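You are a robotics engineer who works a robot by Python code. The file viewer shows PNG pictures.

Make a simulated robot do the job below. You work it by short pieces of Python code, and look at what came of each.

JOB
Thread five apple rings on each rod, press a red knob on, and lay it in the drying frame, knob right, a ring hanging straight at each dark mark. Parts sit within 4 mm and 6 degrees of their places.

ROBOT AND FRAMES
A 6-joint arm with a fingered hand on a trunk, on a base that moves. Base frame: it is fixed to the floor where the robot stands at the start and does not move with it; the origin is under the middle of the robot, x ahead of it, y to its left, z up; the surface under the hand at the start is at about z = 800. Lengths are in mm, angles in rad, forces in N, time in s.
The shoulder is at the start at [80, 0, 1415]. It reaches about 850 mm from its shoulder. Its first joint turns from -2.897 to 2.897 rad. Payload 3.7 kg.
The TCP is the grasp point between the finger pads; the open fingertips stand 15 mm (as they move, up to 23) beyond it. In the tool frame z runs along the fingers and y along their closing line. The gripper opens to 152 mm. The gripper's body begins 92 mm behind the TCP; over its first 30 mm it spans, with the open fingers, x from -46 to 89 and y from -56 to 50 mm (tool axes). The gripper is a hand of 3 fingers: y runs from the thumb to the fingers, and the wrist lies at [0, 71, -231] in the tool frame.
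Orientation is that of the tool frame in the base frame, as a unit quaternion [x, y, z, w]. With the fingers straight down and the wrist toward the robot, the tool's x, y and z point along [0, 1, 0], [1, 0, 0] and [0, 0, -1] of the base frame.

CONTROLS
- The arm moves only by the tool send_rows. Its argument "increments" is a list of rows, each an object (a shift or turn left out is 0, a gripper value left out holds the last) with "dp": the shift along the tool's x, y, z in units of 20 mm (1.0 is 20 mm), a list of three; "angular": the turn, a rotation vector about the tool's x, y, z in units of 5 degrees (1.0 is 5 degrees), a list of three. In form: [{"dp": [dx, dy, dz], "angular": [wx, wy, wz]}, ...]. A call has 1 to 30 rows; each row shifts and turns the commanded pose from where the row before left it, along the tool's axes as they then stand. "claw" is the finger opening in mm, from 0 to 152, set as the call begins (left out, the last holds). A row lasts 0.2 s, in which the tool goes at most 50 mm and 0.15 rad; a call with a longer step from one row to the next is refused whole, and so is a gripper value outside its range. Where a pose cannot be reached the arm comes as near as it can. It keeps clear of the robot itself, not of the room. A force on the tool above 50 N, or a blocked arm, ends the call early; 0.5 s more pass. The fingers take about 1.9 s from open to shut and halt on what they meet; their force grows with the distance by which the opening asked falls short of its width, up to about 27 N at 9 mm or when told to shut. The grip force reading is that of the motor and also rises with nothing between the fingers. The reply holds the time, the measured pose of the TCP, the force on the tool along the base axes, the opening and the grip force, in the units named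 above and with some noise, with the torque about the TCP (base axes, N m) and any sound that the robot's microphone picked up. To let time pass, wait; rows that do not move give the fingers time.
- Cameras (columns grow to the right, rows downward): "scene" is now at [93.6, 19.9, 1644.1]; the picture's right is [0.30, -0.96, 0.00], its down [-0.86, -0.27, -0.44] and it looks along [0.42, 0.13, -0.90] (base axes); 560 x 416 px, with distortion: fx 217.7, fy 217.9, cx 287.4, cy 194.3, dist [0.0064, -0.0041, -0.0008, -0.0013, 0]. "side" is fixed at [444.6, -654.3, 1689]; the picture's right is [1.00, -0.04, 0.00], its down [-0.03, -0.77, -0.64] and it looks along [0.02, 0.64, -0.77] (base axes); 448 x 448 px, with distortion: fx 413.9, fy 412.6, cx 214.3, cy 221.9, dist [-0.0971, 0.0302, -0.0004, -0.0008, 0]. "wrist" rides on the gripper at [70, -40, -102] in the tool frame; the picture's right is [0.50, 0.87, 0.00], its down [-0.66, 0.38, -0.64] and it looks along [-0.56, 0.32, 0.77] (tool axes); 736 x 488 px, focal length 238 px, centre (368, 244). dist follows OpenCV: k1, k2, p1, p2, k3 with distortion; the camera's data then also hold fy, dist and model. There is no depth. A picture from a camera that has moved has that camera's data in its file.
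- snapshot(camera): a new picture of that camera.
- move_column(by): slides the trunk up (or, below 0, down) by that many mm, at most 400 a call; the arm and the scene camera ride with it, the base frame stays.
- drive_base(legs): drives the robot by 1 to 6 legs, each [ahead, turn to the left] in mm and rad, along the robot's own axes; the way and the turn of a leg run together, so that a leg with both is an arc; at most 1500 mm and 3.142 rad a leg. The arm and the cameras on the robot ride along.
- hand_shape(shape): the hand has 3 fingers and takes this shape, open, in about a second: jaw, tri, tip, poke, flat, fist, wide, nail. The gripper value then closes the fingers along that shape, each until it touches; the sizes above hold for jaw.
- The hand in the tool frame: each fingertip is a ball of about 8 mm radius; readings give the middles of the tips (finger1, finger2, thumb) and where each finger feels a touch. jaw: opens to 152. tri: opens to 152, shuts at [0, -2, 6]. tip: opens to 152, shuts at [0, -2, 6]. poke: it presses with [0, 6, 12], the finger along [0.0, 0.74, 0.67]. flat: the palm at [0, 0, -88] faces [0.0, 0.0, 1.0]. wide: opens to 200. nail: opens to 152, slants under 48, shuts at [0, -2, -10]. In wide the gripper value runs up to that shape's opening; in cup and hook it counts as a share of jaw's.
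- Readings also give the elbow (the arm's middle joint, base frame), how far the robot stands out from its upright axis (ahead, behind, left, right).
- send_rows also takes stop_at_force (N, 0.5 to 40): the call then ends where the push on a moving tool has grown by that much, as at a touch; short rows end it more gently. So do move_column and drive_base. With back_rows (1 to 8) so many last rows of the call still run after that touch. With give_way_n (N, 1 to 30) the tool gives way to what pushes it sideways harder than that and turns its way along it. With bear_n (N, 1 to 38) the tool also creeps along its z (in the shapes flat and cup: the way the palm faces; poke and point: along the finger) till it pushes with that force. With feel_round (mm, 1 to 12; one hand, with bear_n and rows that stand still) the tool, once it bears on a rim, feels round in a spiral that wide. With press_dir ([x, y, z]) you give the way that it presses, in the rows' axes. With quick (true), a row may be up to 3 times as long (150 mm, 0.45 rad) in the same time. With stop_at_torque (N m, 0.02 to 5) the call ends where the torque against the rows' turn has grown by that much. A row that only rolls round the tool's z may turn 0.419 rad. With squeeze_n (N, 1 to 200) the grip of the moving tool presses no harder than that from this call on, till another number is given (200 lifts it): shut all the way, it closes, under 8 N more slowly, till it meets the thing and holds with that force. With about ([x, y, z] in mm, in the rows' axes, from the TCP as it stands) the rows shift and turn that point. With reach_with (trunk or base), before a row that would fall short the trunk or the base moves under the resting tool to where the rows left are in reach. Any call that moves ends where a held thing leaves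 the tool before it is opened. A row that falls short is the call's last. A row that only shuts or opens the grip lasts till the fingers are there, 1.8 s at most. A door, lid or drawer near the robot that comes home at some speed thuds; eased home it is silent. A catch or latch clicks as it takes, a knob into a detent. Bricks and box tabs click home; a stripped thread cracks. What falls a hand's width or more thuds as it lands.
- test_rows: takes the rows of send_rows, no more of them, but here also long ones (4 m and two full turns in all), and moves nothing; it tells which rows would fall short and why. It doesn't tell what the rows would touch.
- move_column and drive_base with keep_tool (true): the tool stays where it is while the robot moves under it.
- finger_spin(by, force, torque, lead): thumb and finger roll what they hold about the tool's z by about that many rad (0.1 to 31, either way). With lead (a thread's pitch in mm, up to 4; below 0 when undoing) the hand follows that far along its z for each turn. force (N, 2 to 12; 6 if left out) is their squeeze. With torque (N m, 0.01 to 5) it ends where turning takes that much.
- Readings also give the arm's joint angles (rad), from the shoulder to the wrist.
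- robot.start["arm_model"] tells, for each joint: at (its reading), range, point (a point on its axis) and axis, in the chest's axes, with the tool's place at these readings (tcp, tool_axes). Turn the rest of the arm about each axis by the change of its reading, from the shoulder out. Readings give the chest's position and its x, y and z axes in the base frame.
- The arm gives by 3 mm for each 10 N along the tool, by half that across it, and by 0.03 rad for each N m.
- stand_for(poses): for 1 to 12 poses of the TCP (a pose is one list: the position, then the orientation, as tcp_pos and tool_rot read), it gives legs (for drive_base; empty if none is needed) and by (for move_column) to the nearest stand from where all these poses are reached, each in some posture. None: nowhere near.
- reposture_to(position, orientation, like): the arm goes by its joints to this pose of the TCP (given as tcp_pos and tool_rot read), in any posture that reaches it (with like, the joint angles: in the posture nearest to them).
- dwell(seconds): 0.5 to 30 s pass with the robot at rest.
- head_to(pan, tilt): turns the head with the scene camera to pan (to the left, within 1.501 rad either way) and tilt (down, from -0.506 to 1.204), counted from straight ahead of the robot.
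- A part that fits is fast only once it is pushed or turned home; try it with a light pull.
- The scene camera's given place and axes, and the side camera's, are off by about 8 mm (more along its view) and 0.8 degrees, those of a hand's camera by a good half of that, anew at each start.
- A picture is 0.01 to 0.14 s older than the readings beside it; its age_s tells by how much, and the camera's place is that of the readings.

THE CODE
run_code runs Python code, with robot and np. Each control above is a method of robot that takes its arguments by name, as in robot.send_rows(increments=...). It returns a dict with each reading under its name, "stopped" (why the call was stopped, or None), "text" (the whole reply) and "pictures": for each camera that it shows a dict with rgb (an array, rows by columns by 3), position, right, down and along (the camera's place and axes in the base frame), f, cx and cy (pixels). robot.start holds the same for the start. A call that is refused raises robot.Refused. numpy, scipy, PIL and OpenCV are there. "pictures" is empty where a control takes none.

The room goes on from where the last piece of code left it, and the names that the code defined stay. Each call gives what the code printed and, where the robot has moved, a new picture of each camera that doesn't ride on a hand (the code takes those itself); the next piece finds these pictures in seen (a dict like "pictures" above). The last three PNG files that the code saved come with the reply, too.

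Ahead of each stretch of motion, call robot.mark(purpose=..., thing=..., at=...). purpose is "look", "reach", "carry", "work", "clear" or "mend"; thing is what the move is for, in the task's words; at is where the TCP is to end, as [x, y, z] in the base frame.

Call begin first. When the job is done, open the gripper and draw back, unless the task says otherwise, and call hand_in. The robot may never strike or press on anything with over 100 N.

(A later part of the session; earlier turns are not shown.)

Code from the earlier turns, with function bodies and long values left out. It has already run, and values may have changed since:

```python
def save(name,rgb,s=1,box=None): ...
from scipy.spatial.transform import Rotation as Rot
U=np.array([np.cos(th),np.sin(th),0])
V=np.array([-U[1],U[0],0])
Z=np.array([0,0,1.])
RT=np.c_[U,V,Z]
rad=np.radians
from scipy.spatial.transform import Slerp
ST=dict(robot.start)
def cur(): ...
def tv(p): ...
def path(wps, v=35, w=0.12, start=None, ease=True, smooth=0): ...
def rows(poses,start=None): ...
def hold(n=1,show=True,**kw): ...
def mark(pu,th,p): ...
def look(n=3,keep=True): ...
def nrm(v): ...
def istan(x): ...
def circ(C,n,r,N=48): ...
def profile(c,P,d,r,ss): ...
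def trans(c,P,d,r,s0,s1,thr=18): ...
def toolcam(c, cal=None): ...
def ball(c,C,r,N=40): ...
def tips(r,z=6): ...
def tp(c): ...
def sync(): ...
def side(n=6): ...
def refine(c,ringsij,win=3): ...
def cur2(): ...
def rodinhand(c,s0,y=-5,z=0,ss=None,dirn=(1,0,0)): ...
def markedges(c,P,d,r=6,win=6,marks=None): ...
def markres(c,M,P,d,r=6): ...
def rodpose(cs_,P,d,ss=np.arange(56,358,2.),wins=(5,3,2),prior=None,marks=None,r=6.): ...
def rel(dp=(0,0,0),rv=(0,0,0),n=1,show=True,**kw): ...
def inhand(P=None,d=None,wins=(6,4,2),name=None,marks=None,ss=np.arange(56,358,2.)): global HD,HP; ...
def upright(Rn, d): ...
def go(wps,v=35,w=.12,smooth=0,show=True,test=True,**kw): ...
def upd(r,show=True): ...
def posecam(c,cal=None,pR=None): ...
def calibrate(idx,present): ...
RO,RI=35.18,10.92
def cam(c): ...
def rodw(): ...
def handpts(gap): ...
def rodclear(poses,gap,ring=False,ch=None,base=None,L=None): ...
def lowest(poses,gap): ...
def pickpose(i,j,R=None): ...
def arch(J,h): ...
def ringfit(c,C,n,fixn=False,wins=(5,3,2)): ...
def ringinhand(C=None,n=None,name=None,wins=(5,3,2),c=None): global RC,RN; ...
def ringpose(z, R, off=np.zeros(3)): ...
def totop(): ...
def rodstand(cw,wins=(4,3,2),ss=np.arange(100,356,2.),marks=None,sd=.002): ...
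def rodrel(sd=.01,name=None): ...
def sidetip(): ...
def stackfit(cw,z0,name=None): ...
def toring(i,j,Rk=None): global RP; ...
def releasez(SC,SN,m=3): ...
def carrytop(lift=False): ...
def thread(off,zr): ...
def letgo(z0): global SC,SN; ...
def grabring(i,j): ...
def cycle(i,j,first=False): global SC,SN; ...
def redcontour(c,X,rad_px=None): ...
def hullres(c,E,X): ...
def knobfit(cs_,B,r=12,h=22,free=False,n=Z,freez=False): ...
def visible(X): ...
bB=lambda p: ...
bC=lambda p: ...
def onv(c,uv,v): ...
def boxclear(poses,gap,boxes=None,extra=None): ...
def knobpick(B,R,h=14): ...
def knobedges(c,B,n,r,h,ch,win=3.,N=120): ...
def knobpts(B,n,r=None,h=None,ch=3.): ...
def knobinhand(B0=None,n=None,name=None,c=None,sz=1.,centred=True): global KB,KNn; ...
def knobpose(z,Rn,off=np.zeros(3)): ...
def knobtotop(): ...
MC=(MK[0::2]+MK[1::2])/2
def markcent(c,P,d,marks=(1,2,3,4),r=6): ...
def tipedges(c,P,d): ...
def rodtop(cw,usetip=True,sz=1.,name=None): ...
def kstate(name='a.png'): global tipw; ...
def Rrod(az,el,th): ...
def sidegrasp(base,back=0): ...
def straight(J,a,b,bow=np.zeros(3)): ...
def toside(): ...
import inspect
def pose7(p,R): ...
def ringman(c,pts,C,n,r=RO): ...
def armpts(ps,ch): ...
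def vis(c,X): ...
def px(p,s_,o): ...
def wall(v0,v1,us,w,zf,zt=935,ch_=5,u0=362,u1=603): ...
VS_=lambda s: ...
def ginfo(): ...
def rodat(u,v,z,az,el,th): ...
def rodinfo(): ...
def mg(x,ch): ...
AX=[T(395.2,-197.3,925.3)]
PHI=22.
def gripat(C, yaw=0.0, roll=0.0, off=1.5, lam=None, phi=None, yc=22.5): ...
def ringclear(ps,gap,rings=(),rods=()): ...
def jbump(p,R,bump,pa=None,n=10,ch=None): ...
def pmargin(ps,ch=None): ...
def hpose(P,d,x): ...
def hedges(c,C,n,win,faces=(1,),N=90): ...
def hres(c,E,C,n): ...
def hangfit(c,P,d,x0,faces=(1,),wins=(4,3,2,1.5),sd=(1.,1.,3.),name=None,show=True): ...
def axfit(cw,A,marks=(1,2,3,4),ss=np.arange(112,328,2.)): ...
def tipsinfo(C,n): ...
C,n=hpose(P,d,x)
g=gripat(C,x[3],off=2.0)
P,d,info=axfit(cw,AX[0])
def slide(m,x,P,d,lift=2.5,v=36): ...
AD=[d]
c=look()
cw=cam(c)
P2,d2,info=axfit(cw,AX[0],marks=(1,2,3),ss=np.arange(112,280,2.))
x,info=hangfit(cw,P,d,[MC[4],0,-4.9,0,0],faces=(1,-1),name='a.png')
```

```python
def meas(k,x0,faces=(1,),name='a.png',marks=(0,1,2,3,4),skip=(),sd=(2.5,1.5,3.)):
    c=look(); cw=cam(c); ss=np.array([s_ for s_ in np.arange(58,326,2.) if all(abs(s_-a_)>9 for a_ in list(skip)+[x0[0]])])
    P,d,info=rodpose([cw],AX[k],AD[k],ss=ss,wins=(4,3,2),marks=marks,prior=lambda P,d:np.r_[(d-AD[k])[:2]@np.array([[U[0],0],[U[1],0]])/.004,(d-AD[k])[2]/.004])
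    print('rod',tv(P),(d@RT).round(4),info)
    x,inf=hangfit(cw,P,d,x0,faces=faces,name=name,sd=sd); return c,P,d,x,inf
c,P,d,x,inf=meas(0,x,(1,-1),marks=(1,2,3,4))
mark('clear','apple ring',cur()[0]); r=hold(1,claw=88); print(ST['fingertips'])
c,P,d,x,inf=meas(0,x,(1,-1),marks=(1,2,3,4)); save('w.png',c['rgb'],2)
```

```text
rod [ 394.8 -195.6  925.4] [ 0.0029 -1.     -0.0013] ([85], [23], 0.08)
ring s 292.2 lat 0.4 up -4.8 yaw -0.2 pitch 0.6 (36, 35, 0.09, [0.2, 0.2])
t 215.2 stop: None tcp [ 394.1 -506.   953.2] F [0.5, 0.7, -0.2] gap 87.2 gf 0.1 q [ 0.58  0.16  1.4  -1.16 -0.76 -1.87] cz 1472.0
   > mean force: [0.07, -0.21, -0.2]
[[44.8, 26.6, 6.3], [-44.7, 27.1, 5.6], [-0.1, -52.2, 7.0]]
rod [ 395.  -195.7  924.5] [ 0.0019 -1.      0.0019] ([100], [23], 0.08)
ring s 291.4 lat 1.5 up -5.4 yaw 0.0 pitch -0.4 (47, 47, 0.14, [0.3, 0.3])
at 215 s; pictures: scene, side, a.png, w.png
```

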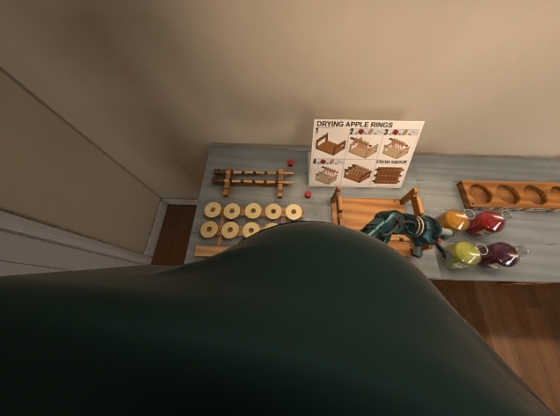

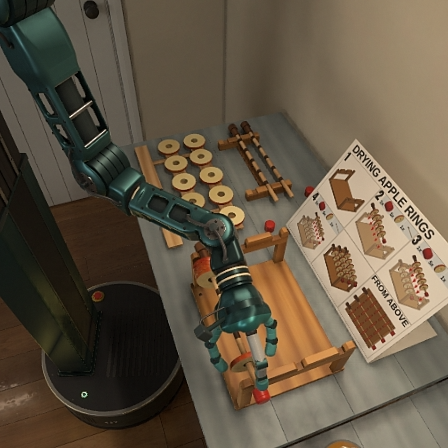

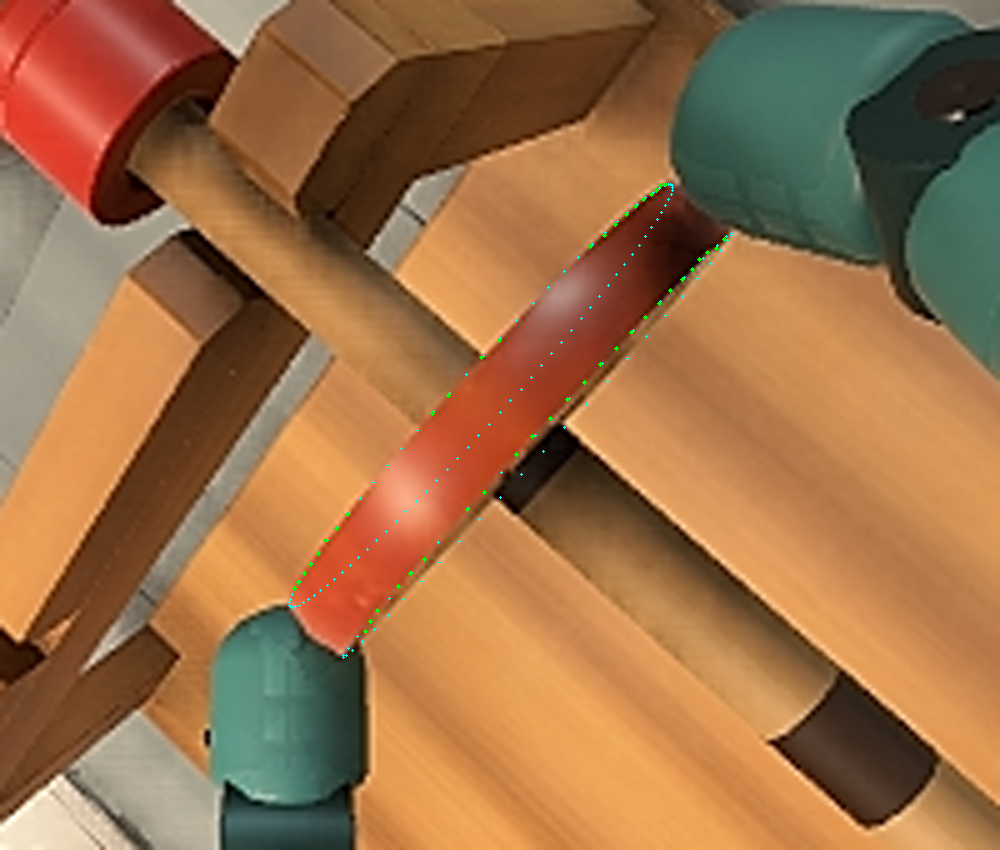

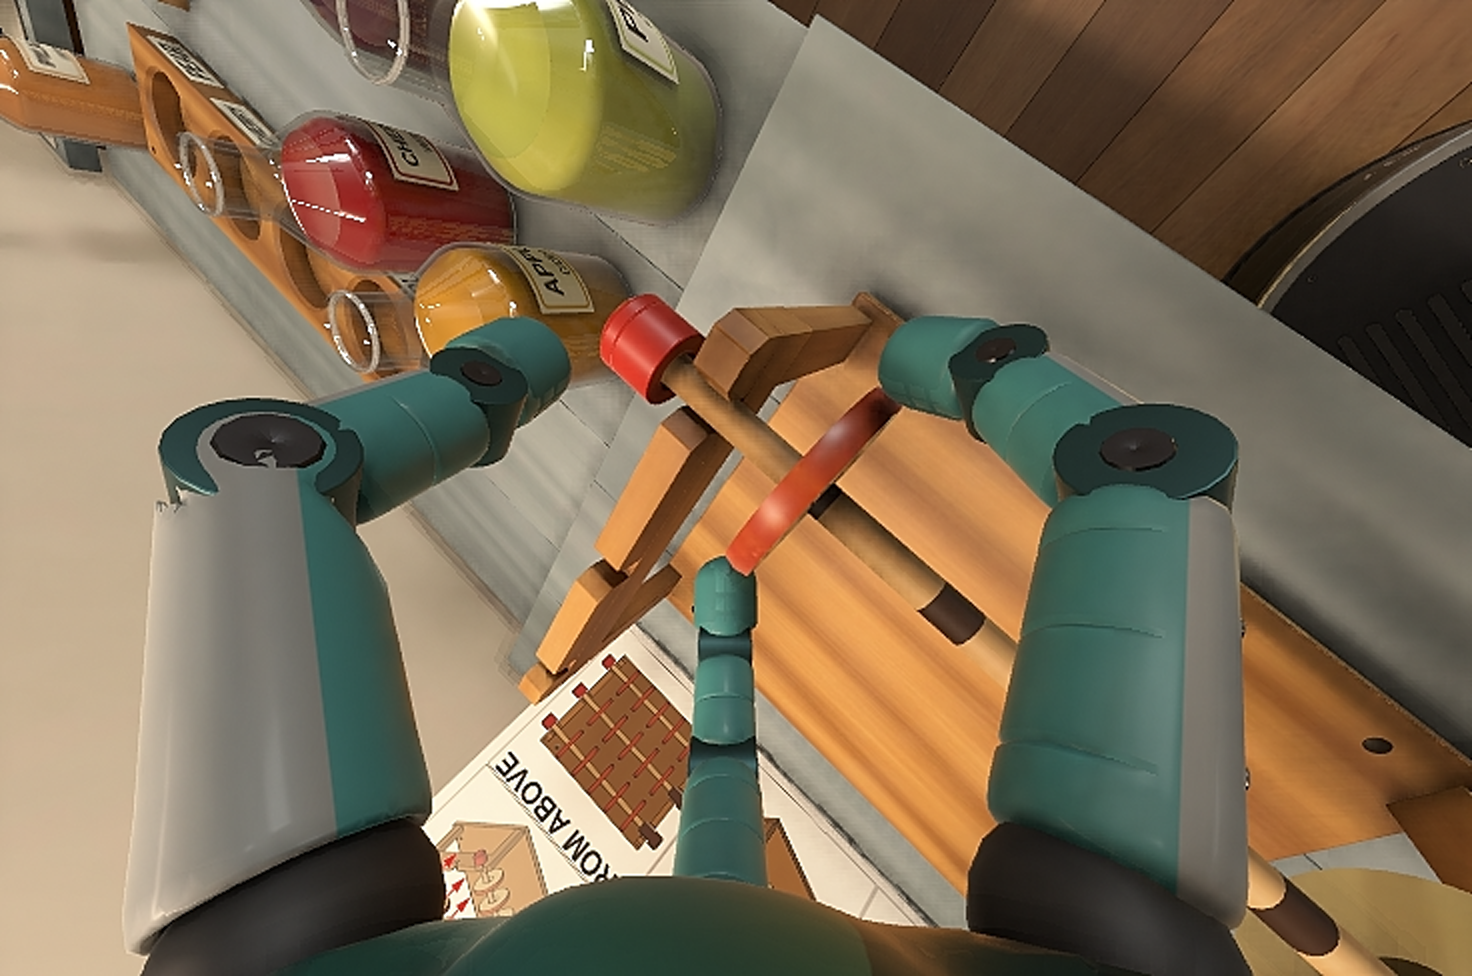

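```python
PLACED={0:[291.4]}
def tonext(k,x0,roll=0.,gap=88,off=1.5):
    P,d=AX[k],AD[k]; C,n=hpose(P,d,x0); g=gripat(C,x0[3],roll,off); p,R=cur2()
    W=[(p+14*V+4*Z,R),(g[0]-22*V+4*Z,g[1]),g] if np.linalg.norm(g[0]-p)>50 else [((p+g[0])/2+2*Z,Slerp([0,1],Rot.from_matrix([R,g[1]]))(.6).as_matrix()),g]
    ps=path(W,v=40,smooth=.6)
    mark('reach','apple ring',g[0]); return go(W,v=40 if len(W)==3 else 14,smooth=.6)
x0=[91,0,-4.9,-11.9,0]
r=tonext(0,x0)
c,P,d,x,inf=meas(0,x0,marks=(1,2,3),skip=(60,70,80,291)); o=tipsinfo(*hpose(P,d,x)); save('w.png',c['rgb'],2)
```

```text
t 217.1 stop: None tcp [ 390.6 -307.1  951.5] F [0.0, 0.1, 0.2] gap 87.5 gf 0.1 q [-0.01 -0.09  1.69 -1.29 -1.52 -1.62] cz 1472.0
rod [ 395.2 -197.6  923.7] [ 1.7e-03 -1.0e+00 -5.0e-04] ([140], [29], 0.07)
ring s 90.8 lat 0.1 up -4.9 yaw -11.0 pitch -0.1 (14, 14, 0.06, [0.5, 0.4])
tips (along, lat, up, off rim) [[-0.6, -45.3, 12.6, 11.8], [-0.2, 44.2, 13.1, 10.9]] thumb [ 381.6 -352.6  975.2]
at 217 s; pictures: scene, side, a.png, w.png
```

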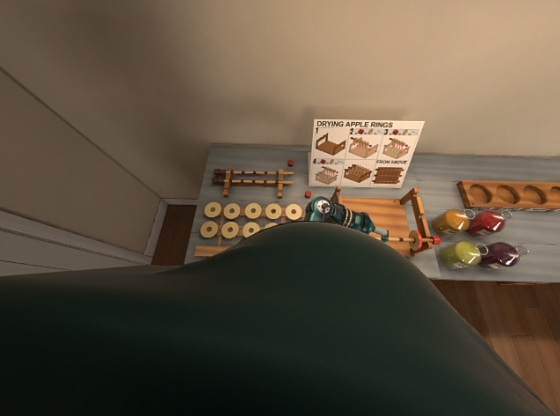

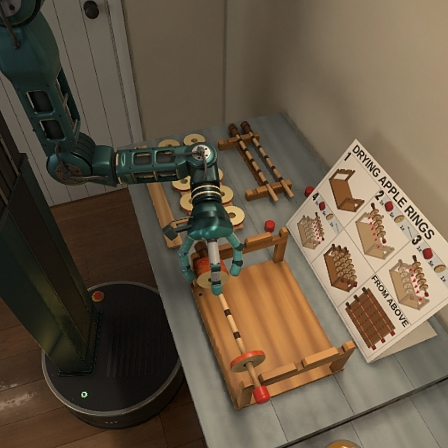

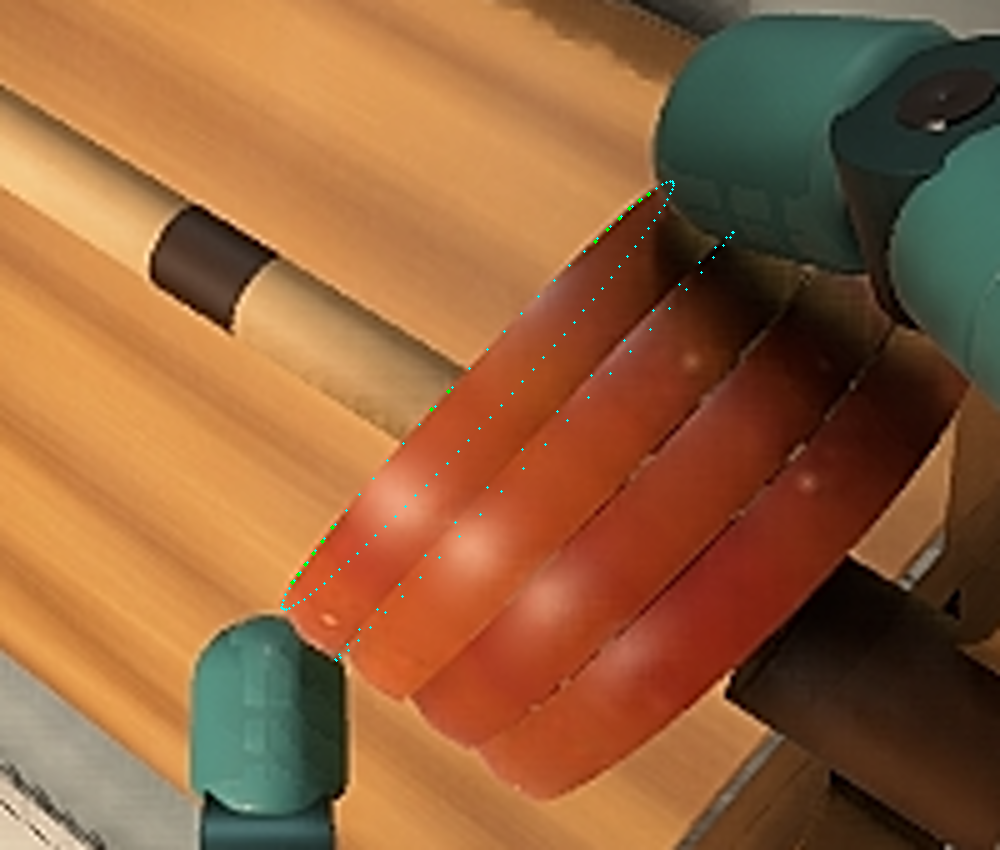

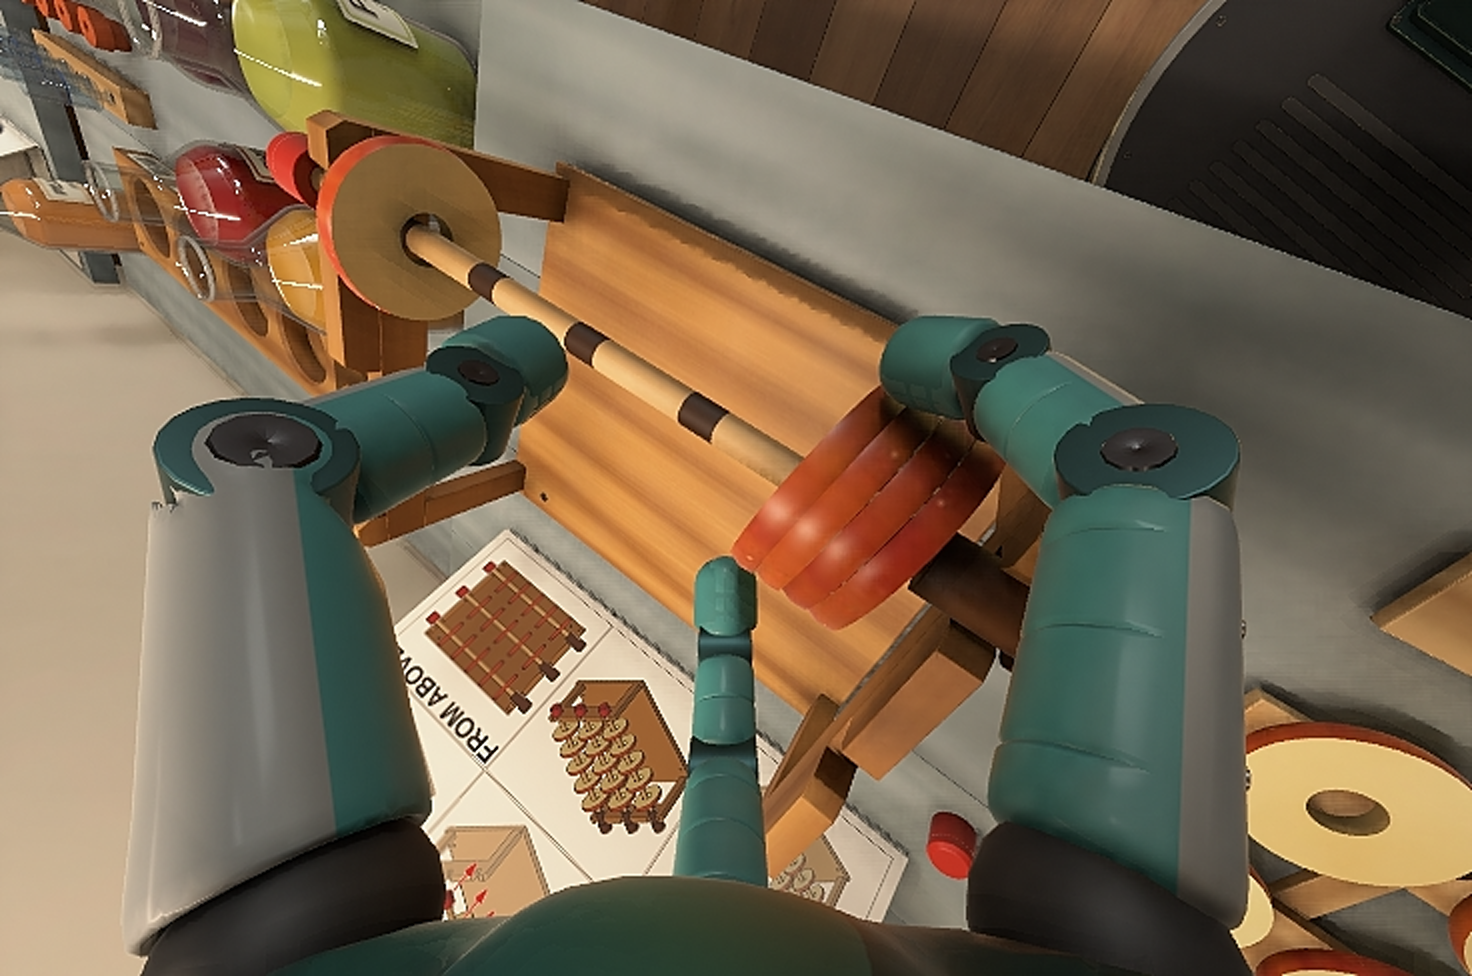

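```python
r=hold(1,claw=68,squeeze_n=3); print(ST['fingertips'])
c,P,d,x,inf=meas(0,x,marks=(1,2,3),skip=(60,70,80,291)); o=tipsinfo(*hpose(P,d,x))
```

```text
t 218.4 stop: None tcp [ 390.7 -307.5  951.3] F [-0.7, 0.5, -0.8] gap 70.8 gf 3.7 q [-0.01 -0.08  1.69 -1.29 -1.51 -1.62] cz 1472.0
   > mean force: [0.07, -0.08, -0.26]
   > touch: [[32.5, 23.1, 6.1], [-33.7, 23.9, 8.0], -]
[[38.9, 23.5, 6.2], [-38.3, 23.0, 5.8], [0.0, -41.3, 5.4]]
rod [ 394.8 -197.3  924.3] [ 2.9e-03 -1.0e+00 -8.0e-04] ([144], [26], 0.1)
ring s 91.5 lat -0.1 up -4.9 yaw -10.9 pitch 0.9 (9, 9, 0.07, [0.6, 0.5])
tips (along, lat, up, off rim) [[1.6, -39.4, 13.7, 6.6], [3.0, 37.8, 14.4, 5.2]] thumb [ 383.3 -342.8  970.1]
at 218 s; pictures: scene, side, a.png
```

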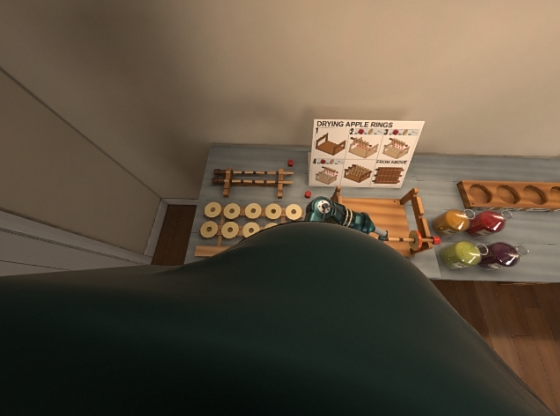

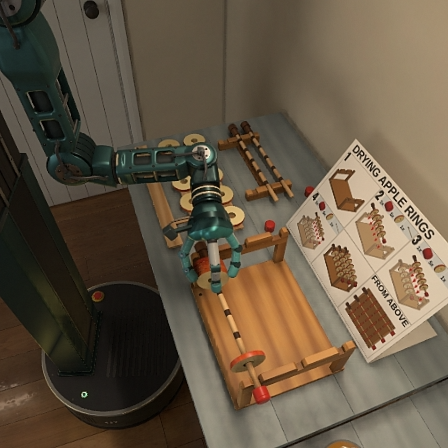

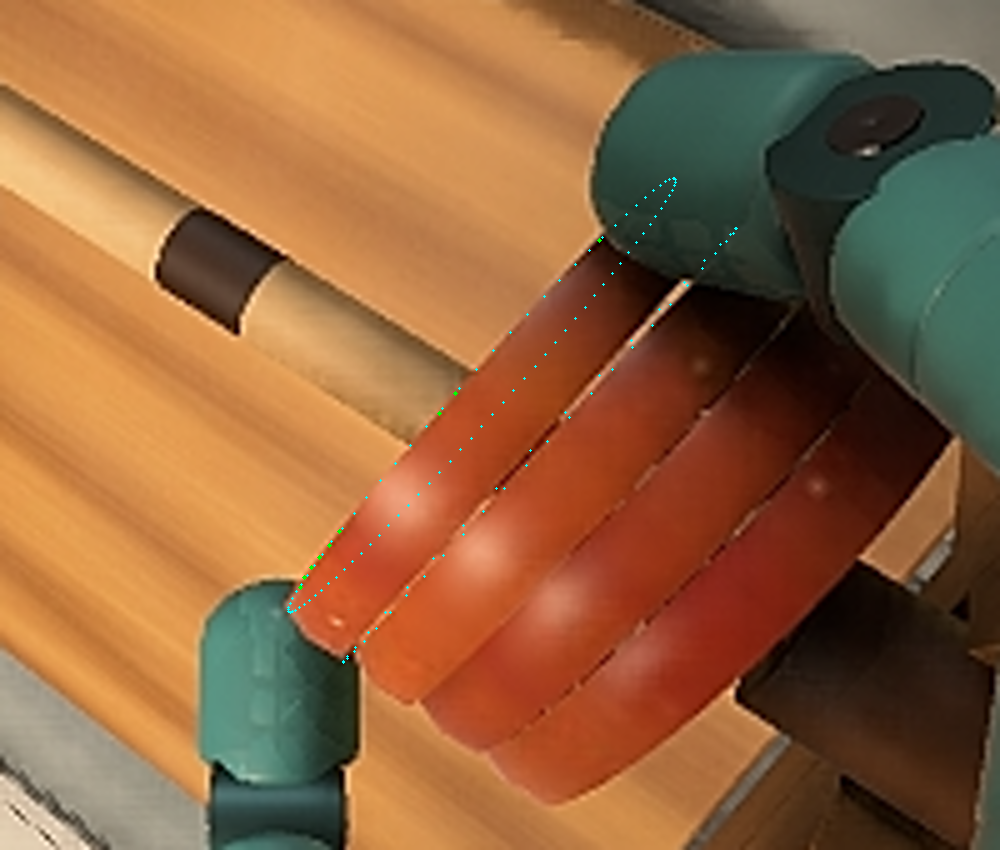

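```python
def place(k,m,x,P,d,rest=(),gap=88):
    r=slide(m,x,P,d); assert not r['stopped']
    skip=list(rest)+PLACED[k]; mk=tuple(i for i in range(5) if all(abs(MC[i]-a_)>12 for a_ in skip))
    c,P,d,x,inf=meas(k,[MC[m],0,-4.9,0,0],(1,-1),marks=mk,skip=skip); assert inf and inf[0]>15 and inf[2]<.3
    if abs(x[0]-.8-MC[m])>1.7 or abs(x[3])>2.5:
        p,R=cur2(); C,n=hpose(P,d,x); Qz=Rot.from_rotvec(Z*rad(-x[3])).as_matrix(); go([(C+d*(MC[m]+.8-x[0])+Qz@(p-C),Qz@R)],v=5)
        c,P,d,x,inf=meas(k,[MC[m],0,-4.9,0,0],(1,-1),marks=mk,skip=skip)
    mark('clear','apple ring',cur()[0]); hold(1,claw=gap)
    c,P,d,x,inf=meas(k,x,(1,-1),marks=mk,skip=skip); PLACED[k].append(round(x[0],1)); print('placed',m,'error',round(x[0]-MC[m],1),'yaw',round(x[3],1)); return c,x
c,x=place(0,3,x,P,d,rest=(60,70,80)); save('w.png',c['rgb'],2)
```

```text
t 220.3 stop: None tcp [ 394.6 -450.7  951.3] F [-0.8, 0.1, 0.6] gap 70.1 gf 0.0 q [ 0.47  0.04  1.56 -1.17 -0.88 -1.85] cz 1472.9
   > touch: [[32.3, 23.1, 7.9], [-32.9, 22.8, 7.8], -]
rod [ 394.8 -196.3  924.2] [ 2.3e-03 -1.0e+00  3.0e-04] ([95], [10], 0.11)
ring s 235.3 lat 0.1 up -1.6 yaw 1.2 pitch -0.6 (13, 12, 0.12, [0.2, 0.2])
Traceback (most recent call last):
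  File "code127", line 11, in <module>
    c,x=place(0,3,x,P,d,rest=(60,70,80)); save('w.png',c['rgb'],2)
        ~~~~~^^^^^^^^^^^^^^^^^^^^^^^^^^^
  File "code127", line 5, in place
    c,P,d,x,inf=meas(k,[MC[m],0,-4.9,0,0],(1,-1),marks=mk,skip=skip); assert inf and inf[0]>15 and inf[2]<.3
                                                                             ^^^^^^^^^^^^^^^^^^^^^^^^^^^^^^^
AssertionError
at 221 s; pictures: scene, side, a.png
```

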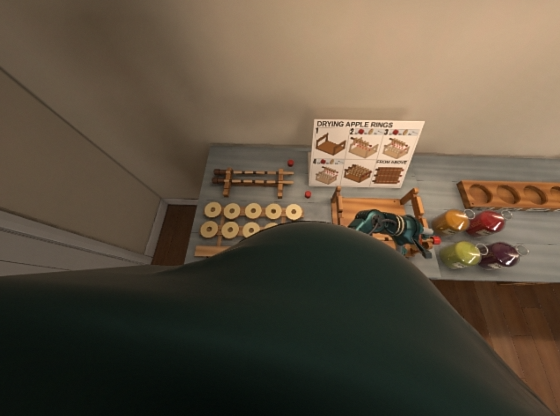

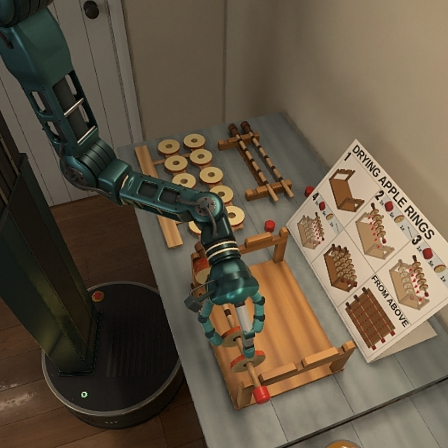

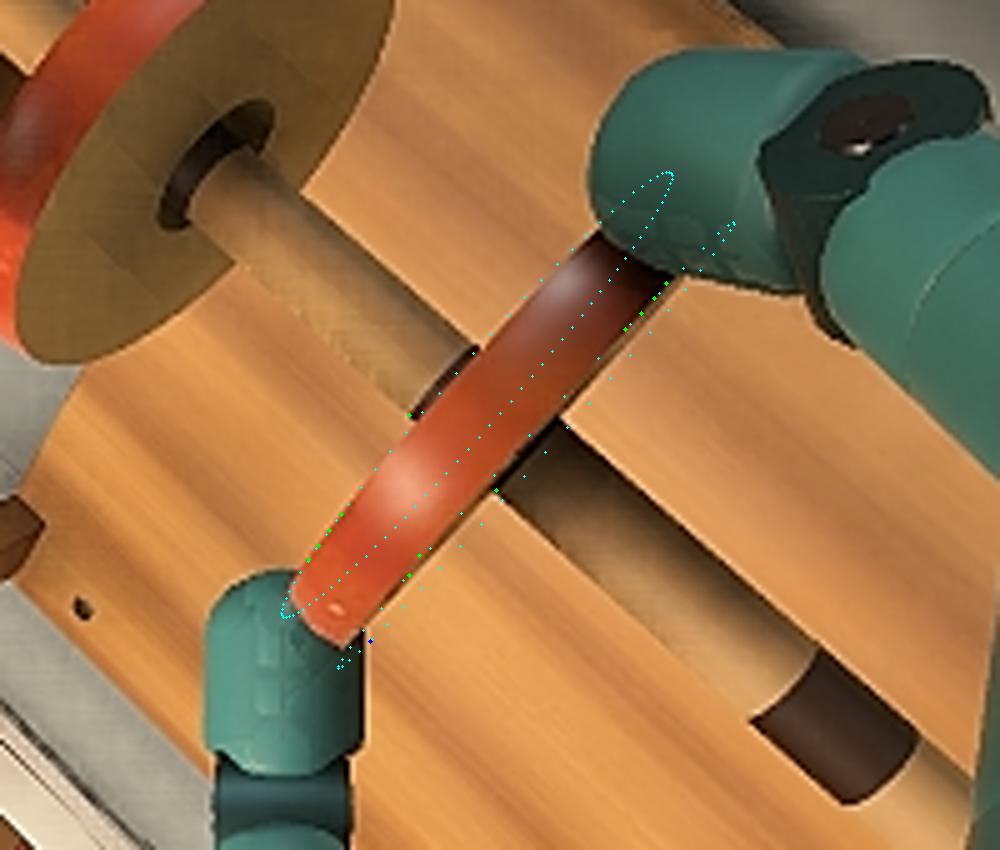

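```python
src=inspect.getsource(hedges).replace("k=max(1,int(round(.8/step)))","k=max(1,min(9,int(round(1.2/step))))").replace("if dd[i]<.09 or g_[max(0,i-k):i+1].max()<.38: continue","if dd[i]<.055 or g_[max(0,i-k):i+1].max()<.35: continue").replace("def hedges(c,C,n,win,faces=(1,),N=90)","def hedges(c,C,n,win,faces=(1,),N=140)")
exec(src)
print(tv(cur()[0]),tv(sync()[0]),tv(sync()[0]))
c,P,d,x,inf=meas(0,[236,0,-4.9,0,0],(1,-1),marks=(1,2,3),skip=(60,70,80,291),sd=(2.5,1.,3.))
cw=cam(c); x5,inf=hangfit(cw,P,d,[291,0,-4.9,0,0],faces=(-1,),name='b.png')
```

```text
[ 394.6 -450.7  951.3] [ 395.  -448.9  952.1] [ 395.  -448.9  952.1]
rod [ 394.9 -196.3  924.1] [ 2.4e-03 -1.0e+00  2.0e-04] ([95], [10], 0.11)
ring s 236.6 lat 0.4 up -2.4 yaw -0.2 pitch 1.5 (41, 40, 0.17, [0.2, 0.2])
ring s 289.4 lat 0.1 up -4.0 yaw 0.5 pitch -2.0 (42, 40, 0.11, [0.4, 0.2])
at 221 s; pictures: a.png, b.png
```

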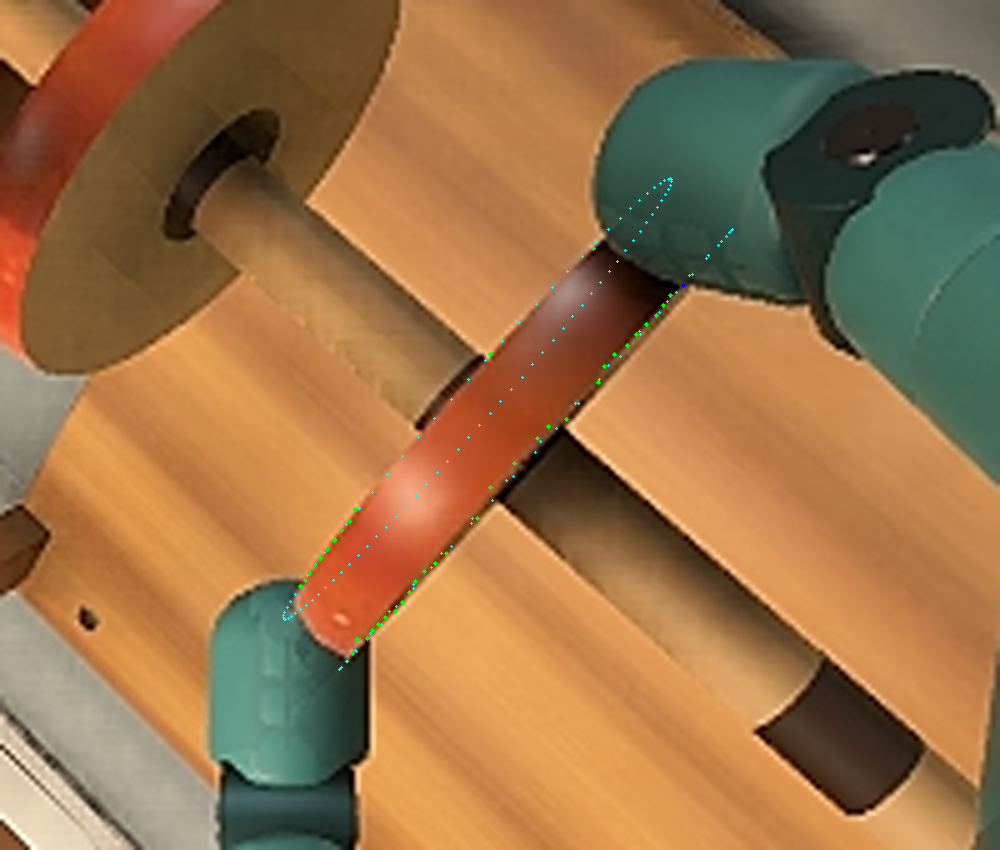

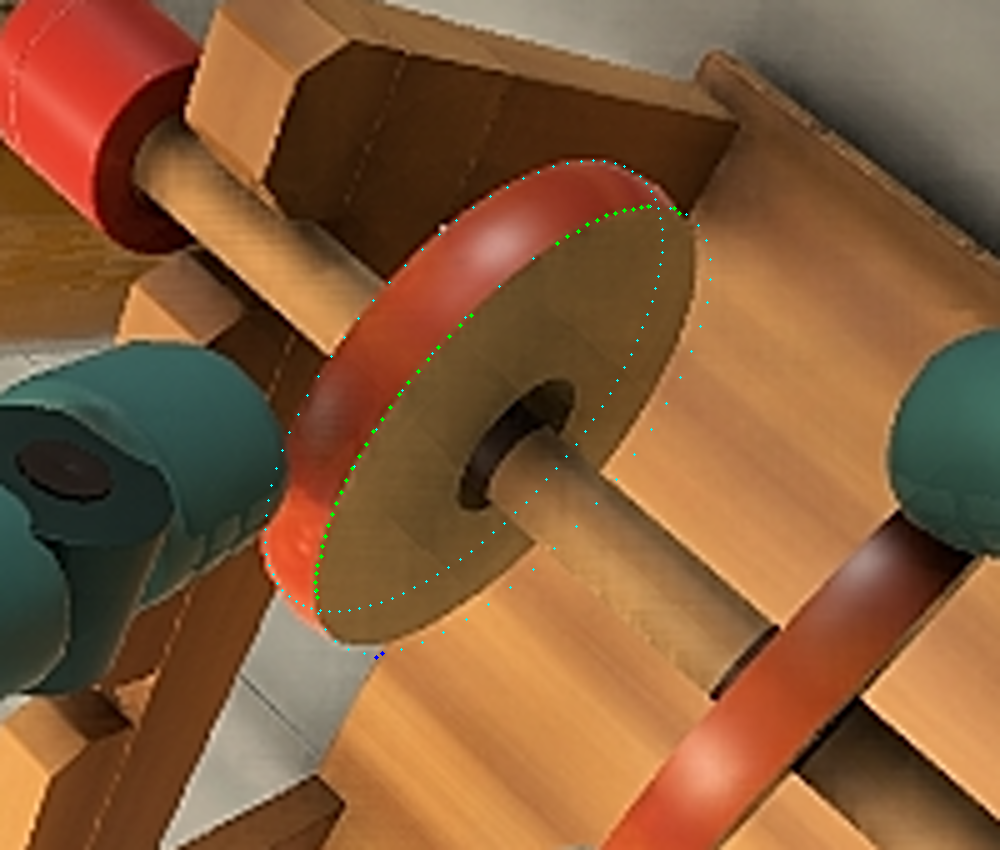

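```python
r=rel(cur()[1].T@(-V*2.2),n=1)
c,P,d,x,inf=meas(0,[238,0,-4.9,0,0],(1,-1),marks=(1,2,3),skip=(60,70,80,291),sd=(2.5,.6,1.5))
assert abs(x[0]-238.5)<1.8
mark('clear','apple ring',cur()[0]); hold(1,claw=88)
c,P,d,x,inf=meas(0,x,(1,-1),marks=(1,2,3),skip=(60,70,80,291),sd=(2.5,.6,1.5)); PLACED[0].append(round(x[0],1))
x0=[81.6,0,-4.9,-11,0]
r=tonext(0,x0)
c,P,d,x,inf=meas(0,x0,marks=(1,2),skip=(60,70,238,291),name='b.png',sd=(2.5,.6,1.5)); o=tipsinfo(*hpose(P,d,x)); save('w.png',c['rgb'],2)
```

```text
t 221.3 stop: None tcp [ 396.4 -452.2  951.7] F [0.0, 0.1, 2.0] gap 70.2 gf 0.3 q [ 0.47  0.05  1.55 -1.18 -0.87 -1.84] cz 1472.9
   > touch: [[32.2, 23.6, 7.0], [-32.6, 22.8, 7.7], -]
rod [ 396.7 -195.5  924.4] [ 1.e-03 -1.e+00  1.e-04] ([95], [11], 0.1)
ring s 237.9 lat 3.0 up -2.6 yaw 0.6 pitch -0.0 (44, 42, 0.2, [0.3, 0.3])
t 222.7 stop: None tcp [ 396.5 -452.2  951.8] F [0.9, 0.1, -0.3] gap 88.2 gf 0.1 q [ 0.47  0.05  1.55 -1.18 -0.87 -1.84] cz 1472.9
   > mean force: [0.0, -0.1, -0.04]
rod [ 396.3 -195.3  924.6] [ 7.e-04 -1.e+00  3.e-04] ([98], [10], 0.11)
ring s 237.4 lat -0.4 up -4.6 yaw -0.7 pitch 0.1 (67, 67, 0.19, [0.2, 0.2])
t 224.0 stop: None tcp [ 389.9 -299.2  952.6] F [0.1, 0.6, -0.1] gap 88.3 gf 0.0 q [-0.04 -0.1   1.7  -1.3  -1.53 -1.62] cz 1471.5
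rod [ 394.4 -196.8  924.1] [-4.0e-04 -1.0e+00 -1.5e-03] ([110], [19], 0.08)
ring s 81.6 lat -0.0 up -4.9 yaw -10.9 pitch -0.3 (29, 29, 0.08, [0.4, 0.3])
tips (along, lat, up, off rim) [[3.0, -46.0, 13.9, 12.9], [2.8, 45.3, 12.4, 11.8]] thumb [ 380.9 -343.6  976.4]
at 224 s; pictures: scene, side, a.png, b.png, w.png
```

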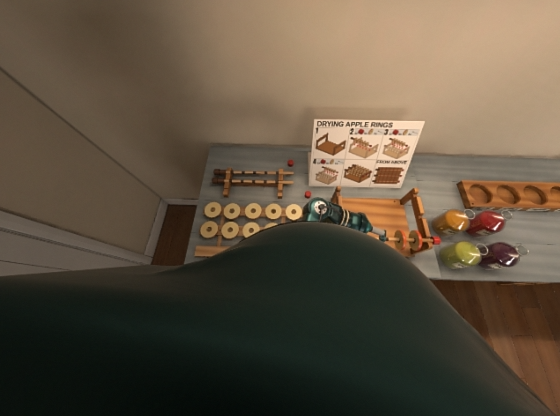

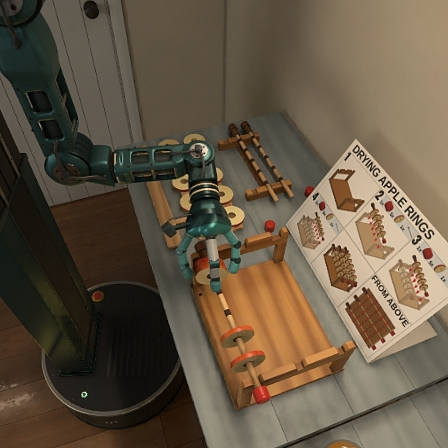

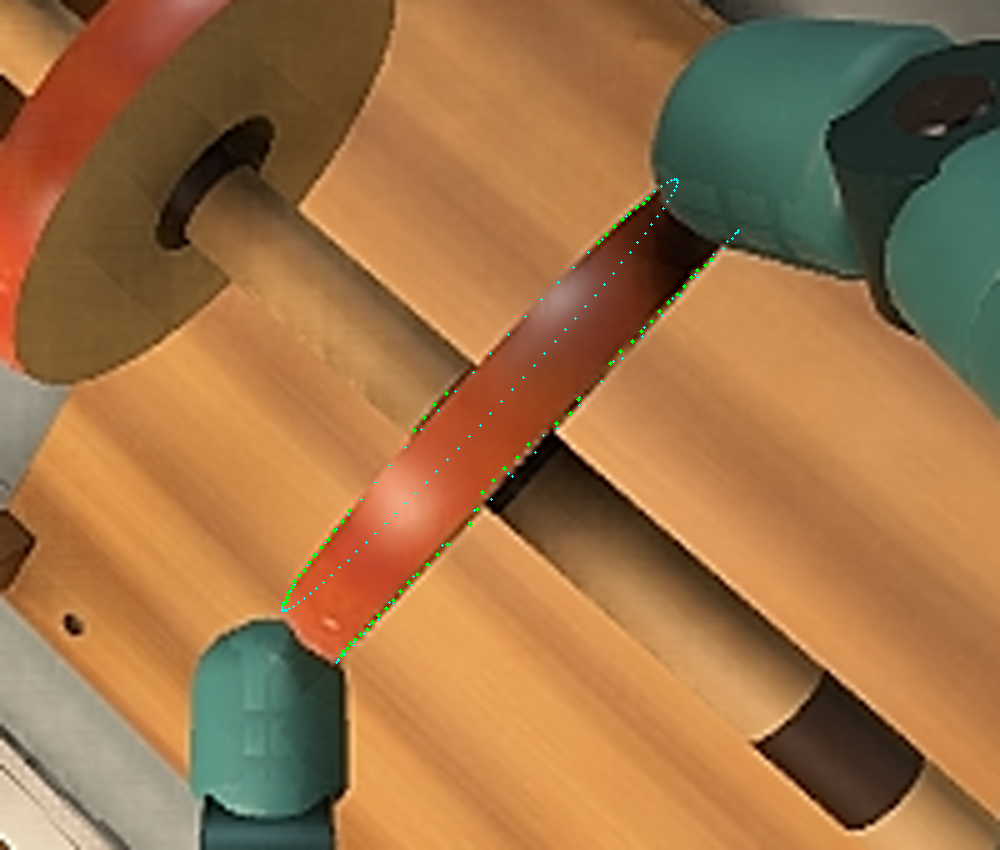

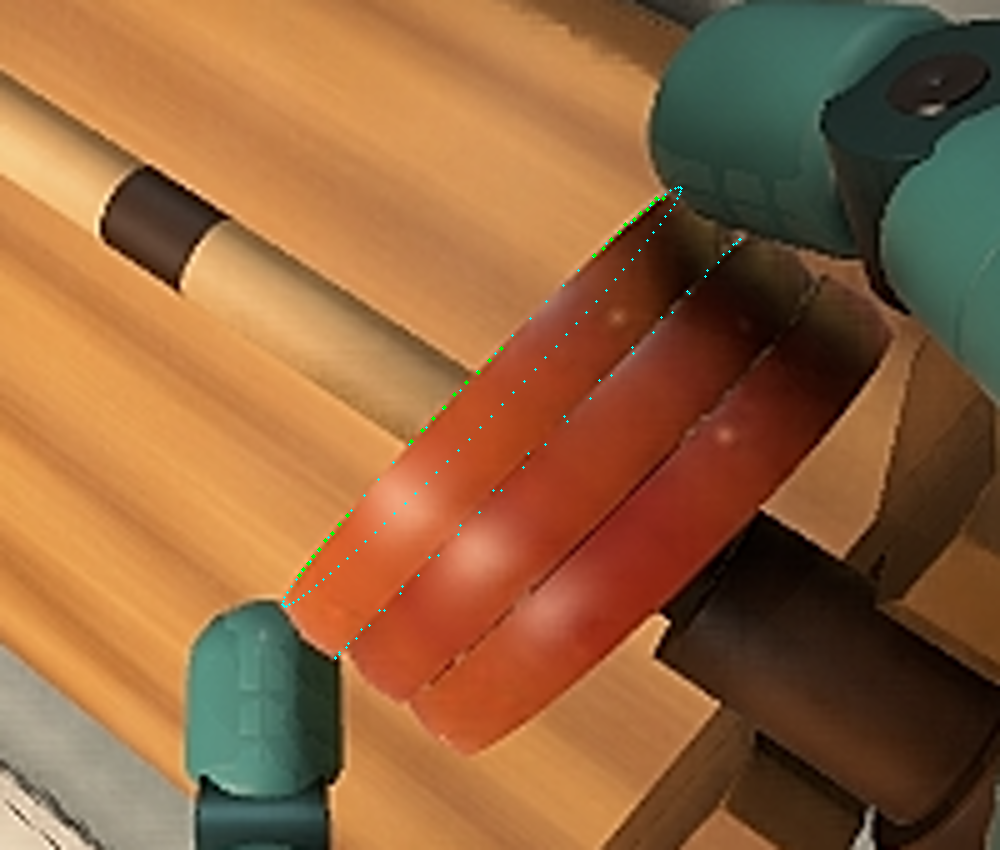

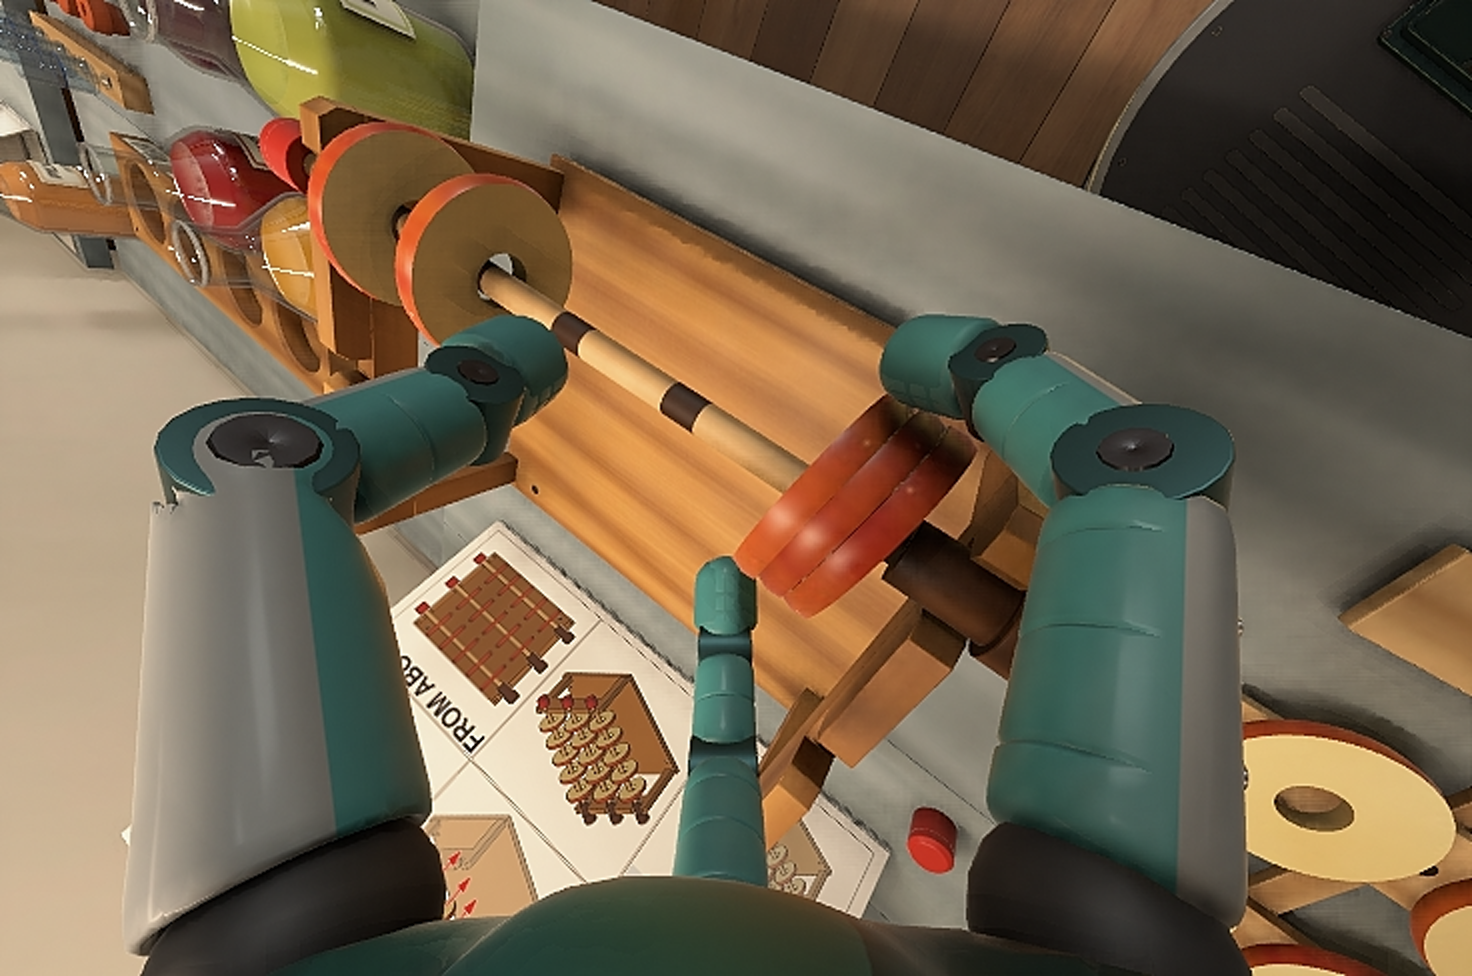

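```python
def tipsrel(c,C,n,gap):
    p,R=tp(c); r_=8+gap/2; l=nrm(np.cross(Z,n)); M=p+R@np.array([0,r_/2,6.])-C; xa=R[:,0]
    o=np.array([M@n,M@l,M[2]]); print('tips mid (along, lat, up)',o.round(1),'skew',round(float(np.degrees(np.arcsin(xa@n))),1)); return o
def grip(k,c,P,d,x,marks,skip,gap=88,roll=0.):
    C,n=hpose(P,d,x); o=tipsrel(c,C,n,gap); l=nrm(np.cross(Z,n)); h=42.2*np.sin(rad(PHI))-2.3
    want=np.array([-.6,h*np.sin(rad(roll)),h*np.cos(rad(roll))]); e=want-o
    if abs(e[0])>1.4 or abs(e[1])>2.5 or abs(e[2])>3.5:
        rel(cur()[1].T@(e[0]*n+e[1]*l+e[2]*Z)); c,P,d,x,inf=meas(k,x,marks=marks,skip=skip,sd=(2.5,.6,1.5)); tipsrel(c,*hpose(P,d,x),gap)
    hold(1,claw=67,squeeze_n=3)
    c,P,d,x,inf=meas(k,x,marks=marks,skip=skip,sd=(2.5,.6,1.5),name='b.png'); t=ST.get('touch'); assert inf and t[0] is not None and t[1] is not None and abs(x[4])<6
    return c,P,d,x
def place(k,m,x,P,d,rest=(),gap=88):
    r=slide(m,x,P,d); assert not r['stopped']
    skip=list(rest)+PLACED[k]; mk=tuple(i for i in range(5) if all(abs(MC[i]-a_)>12 for a_ in skip)); kw=dict(marks=mk,skip=skip,sd=(2.5,.6,1.5))
    c,P,d,x,inf=meas(k,[MC[m],0,-4.9,0,0],(1,-1),**kw); assert inf and inf[0]>15 and inf[2]<.3 and abs(x[0]-MC[m])<6
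    if abs(x[0]-.6-MC[m])>1.8 or abs(x[3])>2.5:
        p,R=cur2(); C,n=hpose(P,d,x); Qz=Rot.from_rotvec(Z*rad(-x[3])).as_matrix(); go([(C+d*(MC[m]+.6-x[0])+Qz@(p-C),Qz@R)],v=5)
        c,P,d,x,inf=meas(k,[MC[m],0,-4.9,0,0],(1,-1),**kw)
    mark('clear','apple ring',cur()[0]); hold(1,claw=gap)
    c,P,d,x,inf=meas(k,x,(1,-1),**kw); PLACED[k].append(round(x[0],1)); print('placed',m,'error',round(x[0]-MC[m],1),'yaw',round(x[3],1)); return c,x
c,P,d,x=grip(0,c,P,d,x,(1,2),(60,70,238,291))
c,x=place(0,2,x,P,d,rest=(60,70)); save('w.png',c['rgb'],2)
```

```text
tips mid (along, lat, up) [ 1.5 -2.  12.8] skew 0.1
t 224.6 stop: None tcp [ 391.7 -297.   953.7] F [-0.8, -0.3, 0.8] gap 88.3 gf 0.0 q [-0.05 -0.09  1.7  -1.3  -1.54 -1.63] cz 1471.5
rod [ 394.2 -197.   925.2] [ 3.e-03 -1.e+00  6.e-04] ([113], [20], 0.11)
ring s 81.7 lat 0.1 up -4.9 yaw -11.0 pitch -0.1 (27, 27, 0.07, [0.4, 0.3])
tips mid (along, lat, up) [-0.3  0.3 14.2] skew 0.1
t 225.8 stop: None tcp [ 391.7 -297.1  953.5] F [-0.6, -1.1, 0.1] gap 70.5 gf 3.4 q [-0.05 -0.09  1.7  -1.3  -1.54 -1.63] cz 1471.5
   > mean force: [0.27, 0.21, -0.11]
   > touch: [[31.9, 23.1, 6.9], [-31.7, 22.9, 8.7], -]
rod [ 394.3 -197.2  925.2] [ 1.9e-03 -1.0e+00  7.0e-04] ([110], [18], 0.1)
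ring s 82.6 lat -0.1 up -4.9 yaw -10.6 pitch 0.2 (18, 18, 0.05, [0.4, 0.4])
t 227.5 stop: None tcp [ 397.2 -400.4  954.1] F [0.0, -0.4, -0.3] gap 70.4 gf 2.6 q [ 0.33 -0.05  1.66 -1.22 -1.   -1.81] cz 1471.5
   > touch: [[32.5, 23.1, 6.5], [-32.3, 22.8, 8.1], -]
rod [ 395.7 -196.6  924.7] [ 1.0e-04 -1.0e+00  1.3e-03] ([97], [13], 0.08)
ring s 185.6 lat 0.5 up -0.5 yaw 0.7 pitch 0.4 (41, 41, 0.14, [0.4, 0.4])
t 228.4 stop: None tcp [ 397.5 -400.6  954. ] F [0.3, -0.1, 0.0] gap 87.9 gf 0.1 q [ 0.33 -0.05  1.66 -1.22 -1.   -1.8 ] cz 1471.5
   > mean force: [-0.05, 0.06, 0.06]
rod [ 395.5 -197.   924.2] [ 1.1e-03 -1.0e+00  8.0e-04] ([105], [10], 0.1)
ring s 185.3 lat 0.3 up -4.9 yaw 0.6 pitch -0.4 (49, 47, 0.1, [0.2, 0.2])
placed 2 error -0.1 yaw 0.6
at 229 s; pictures: scene, side, b.png, a.png, w.png
```

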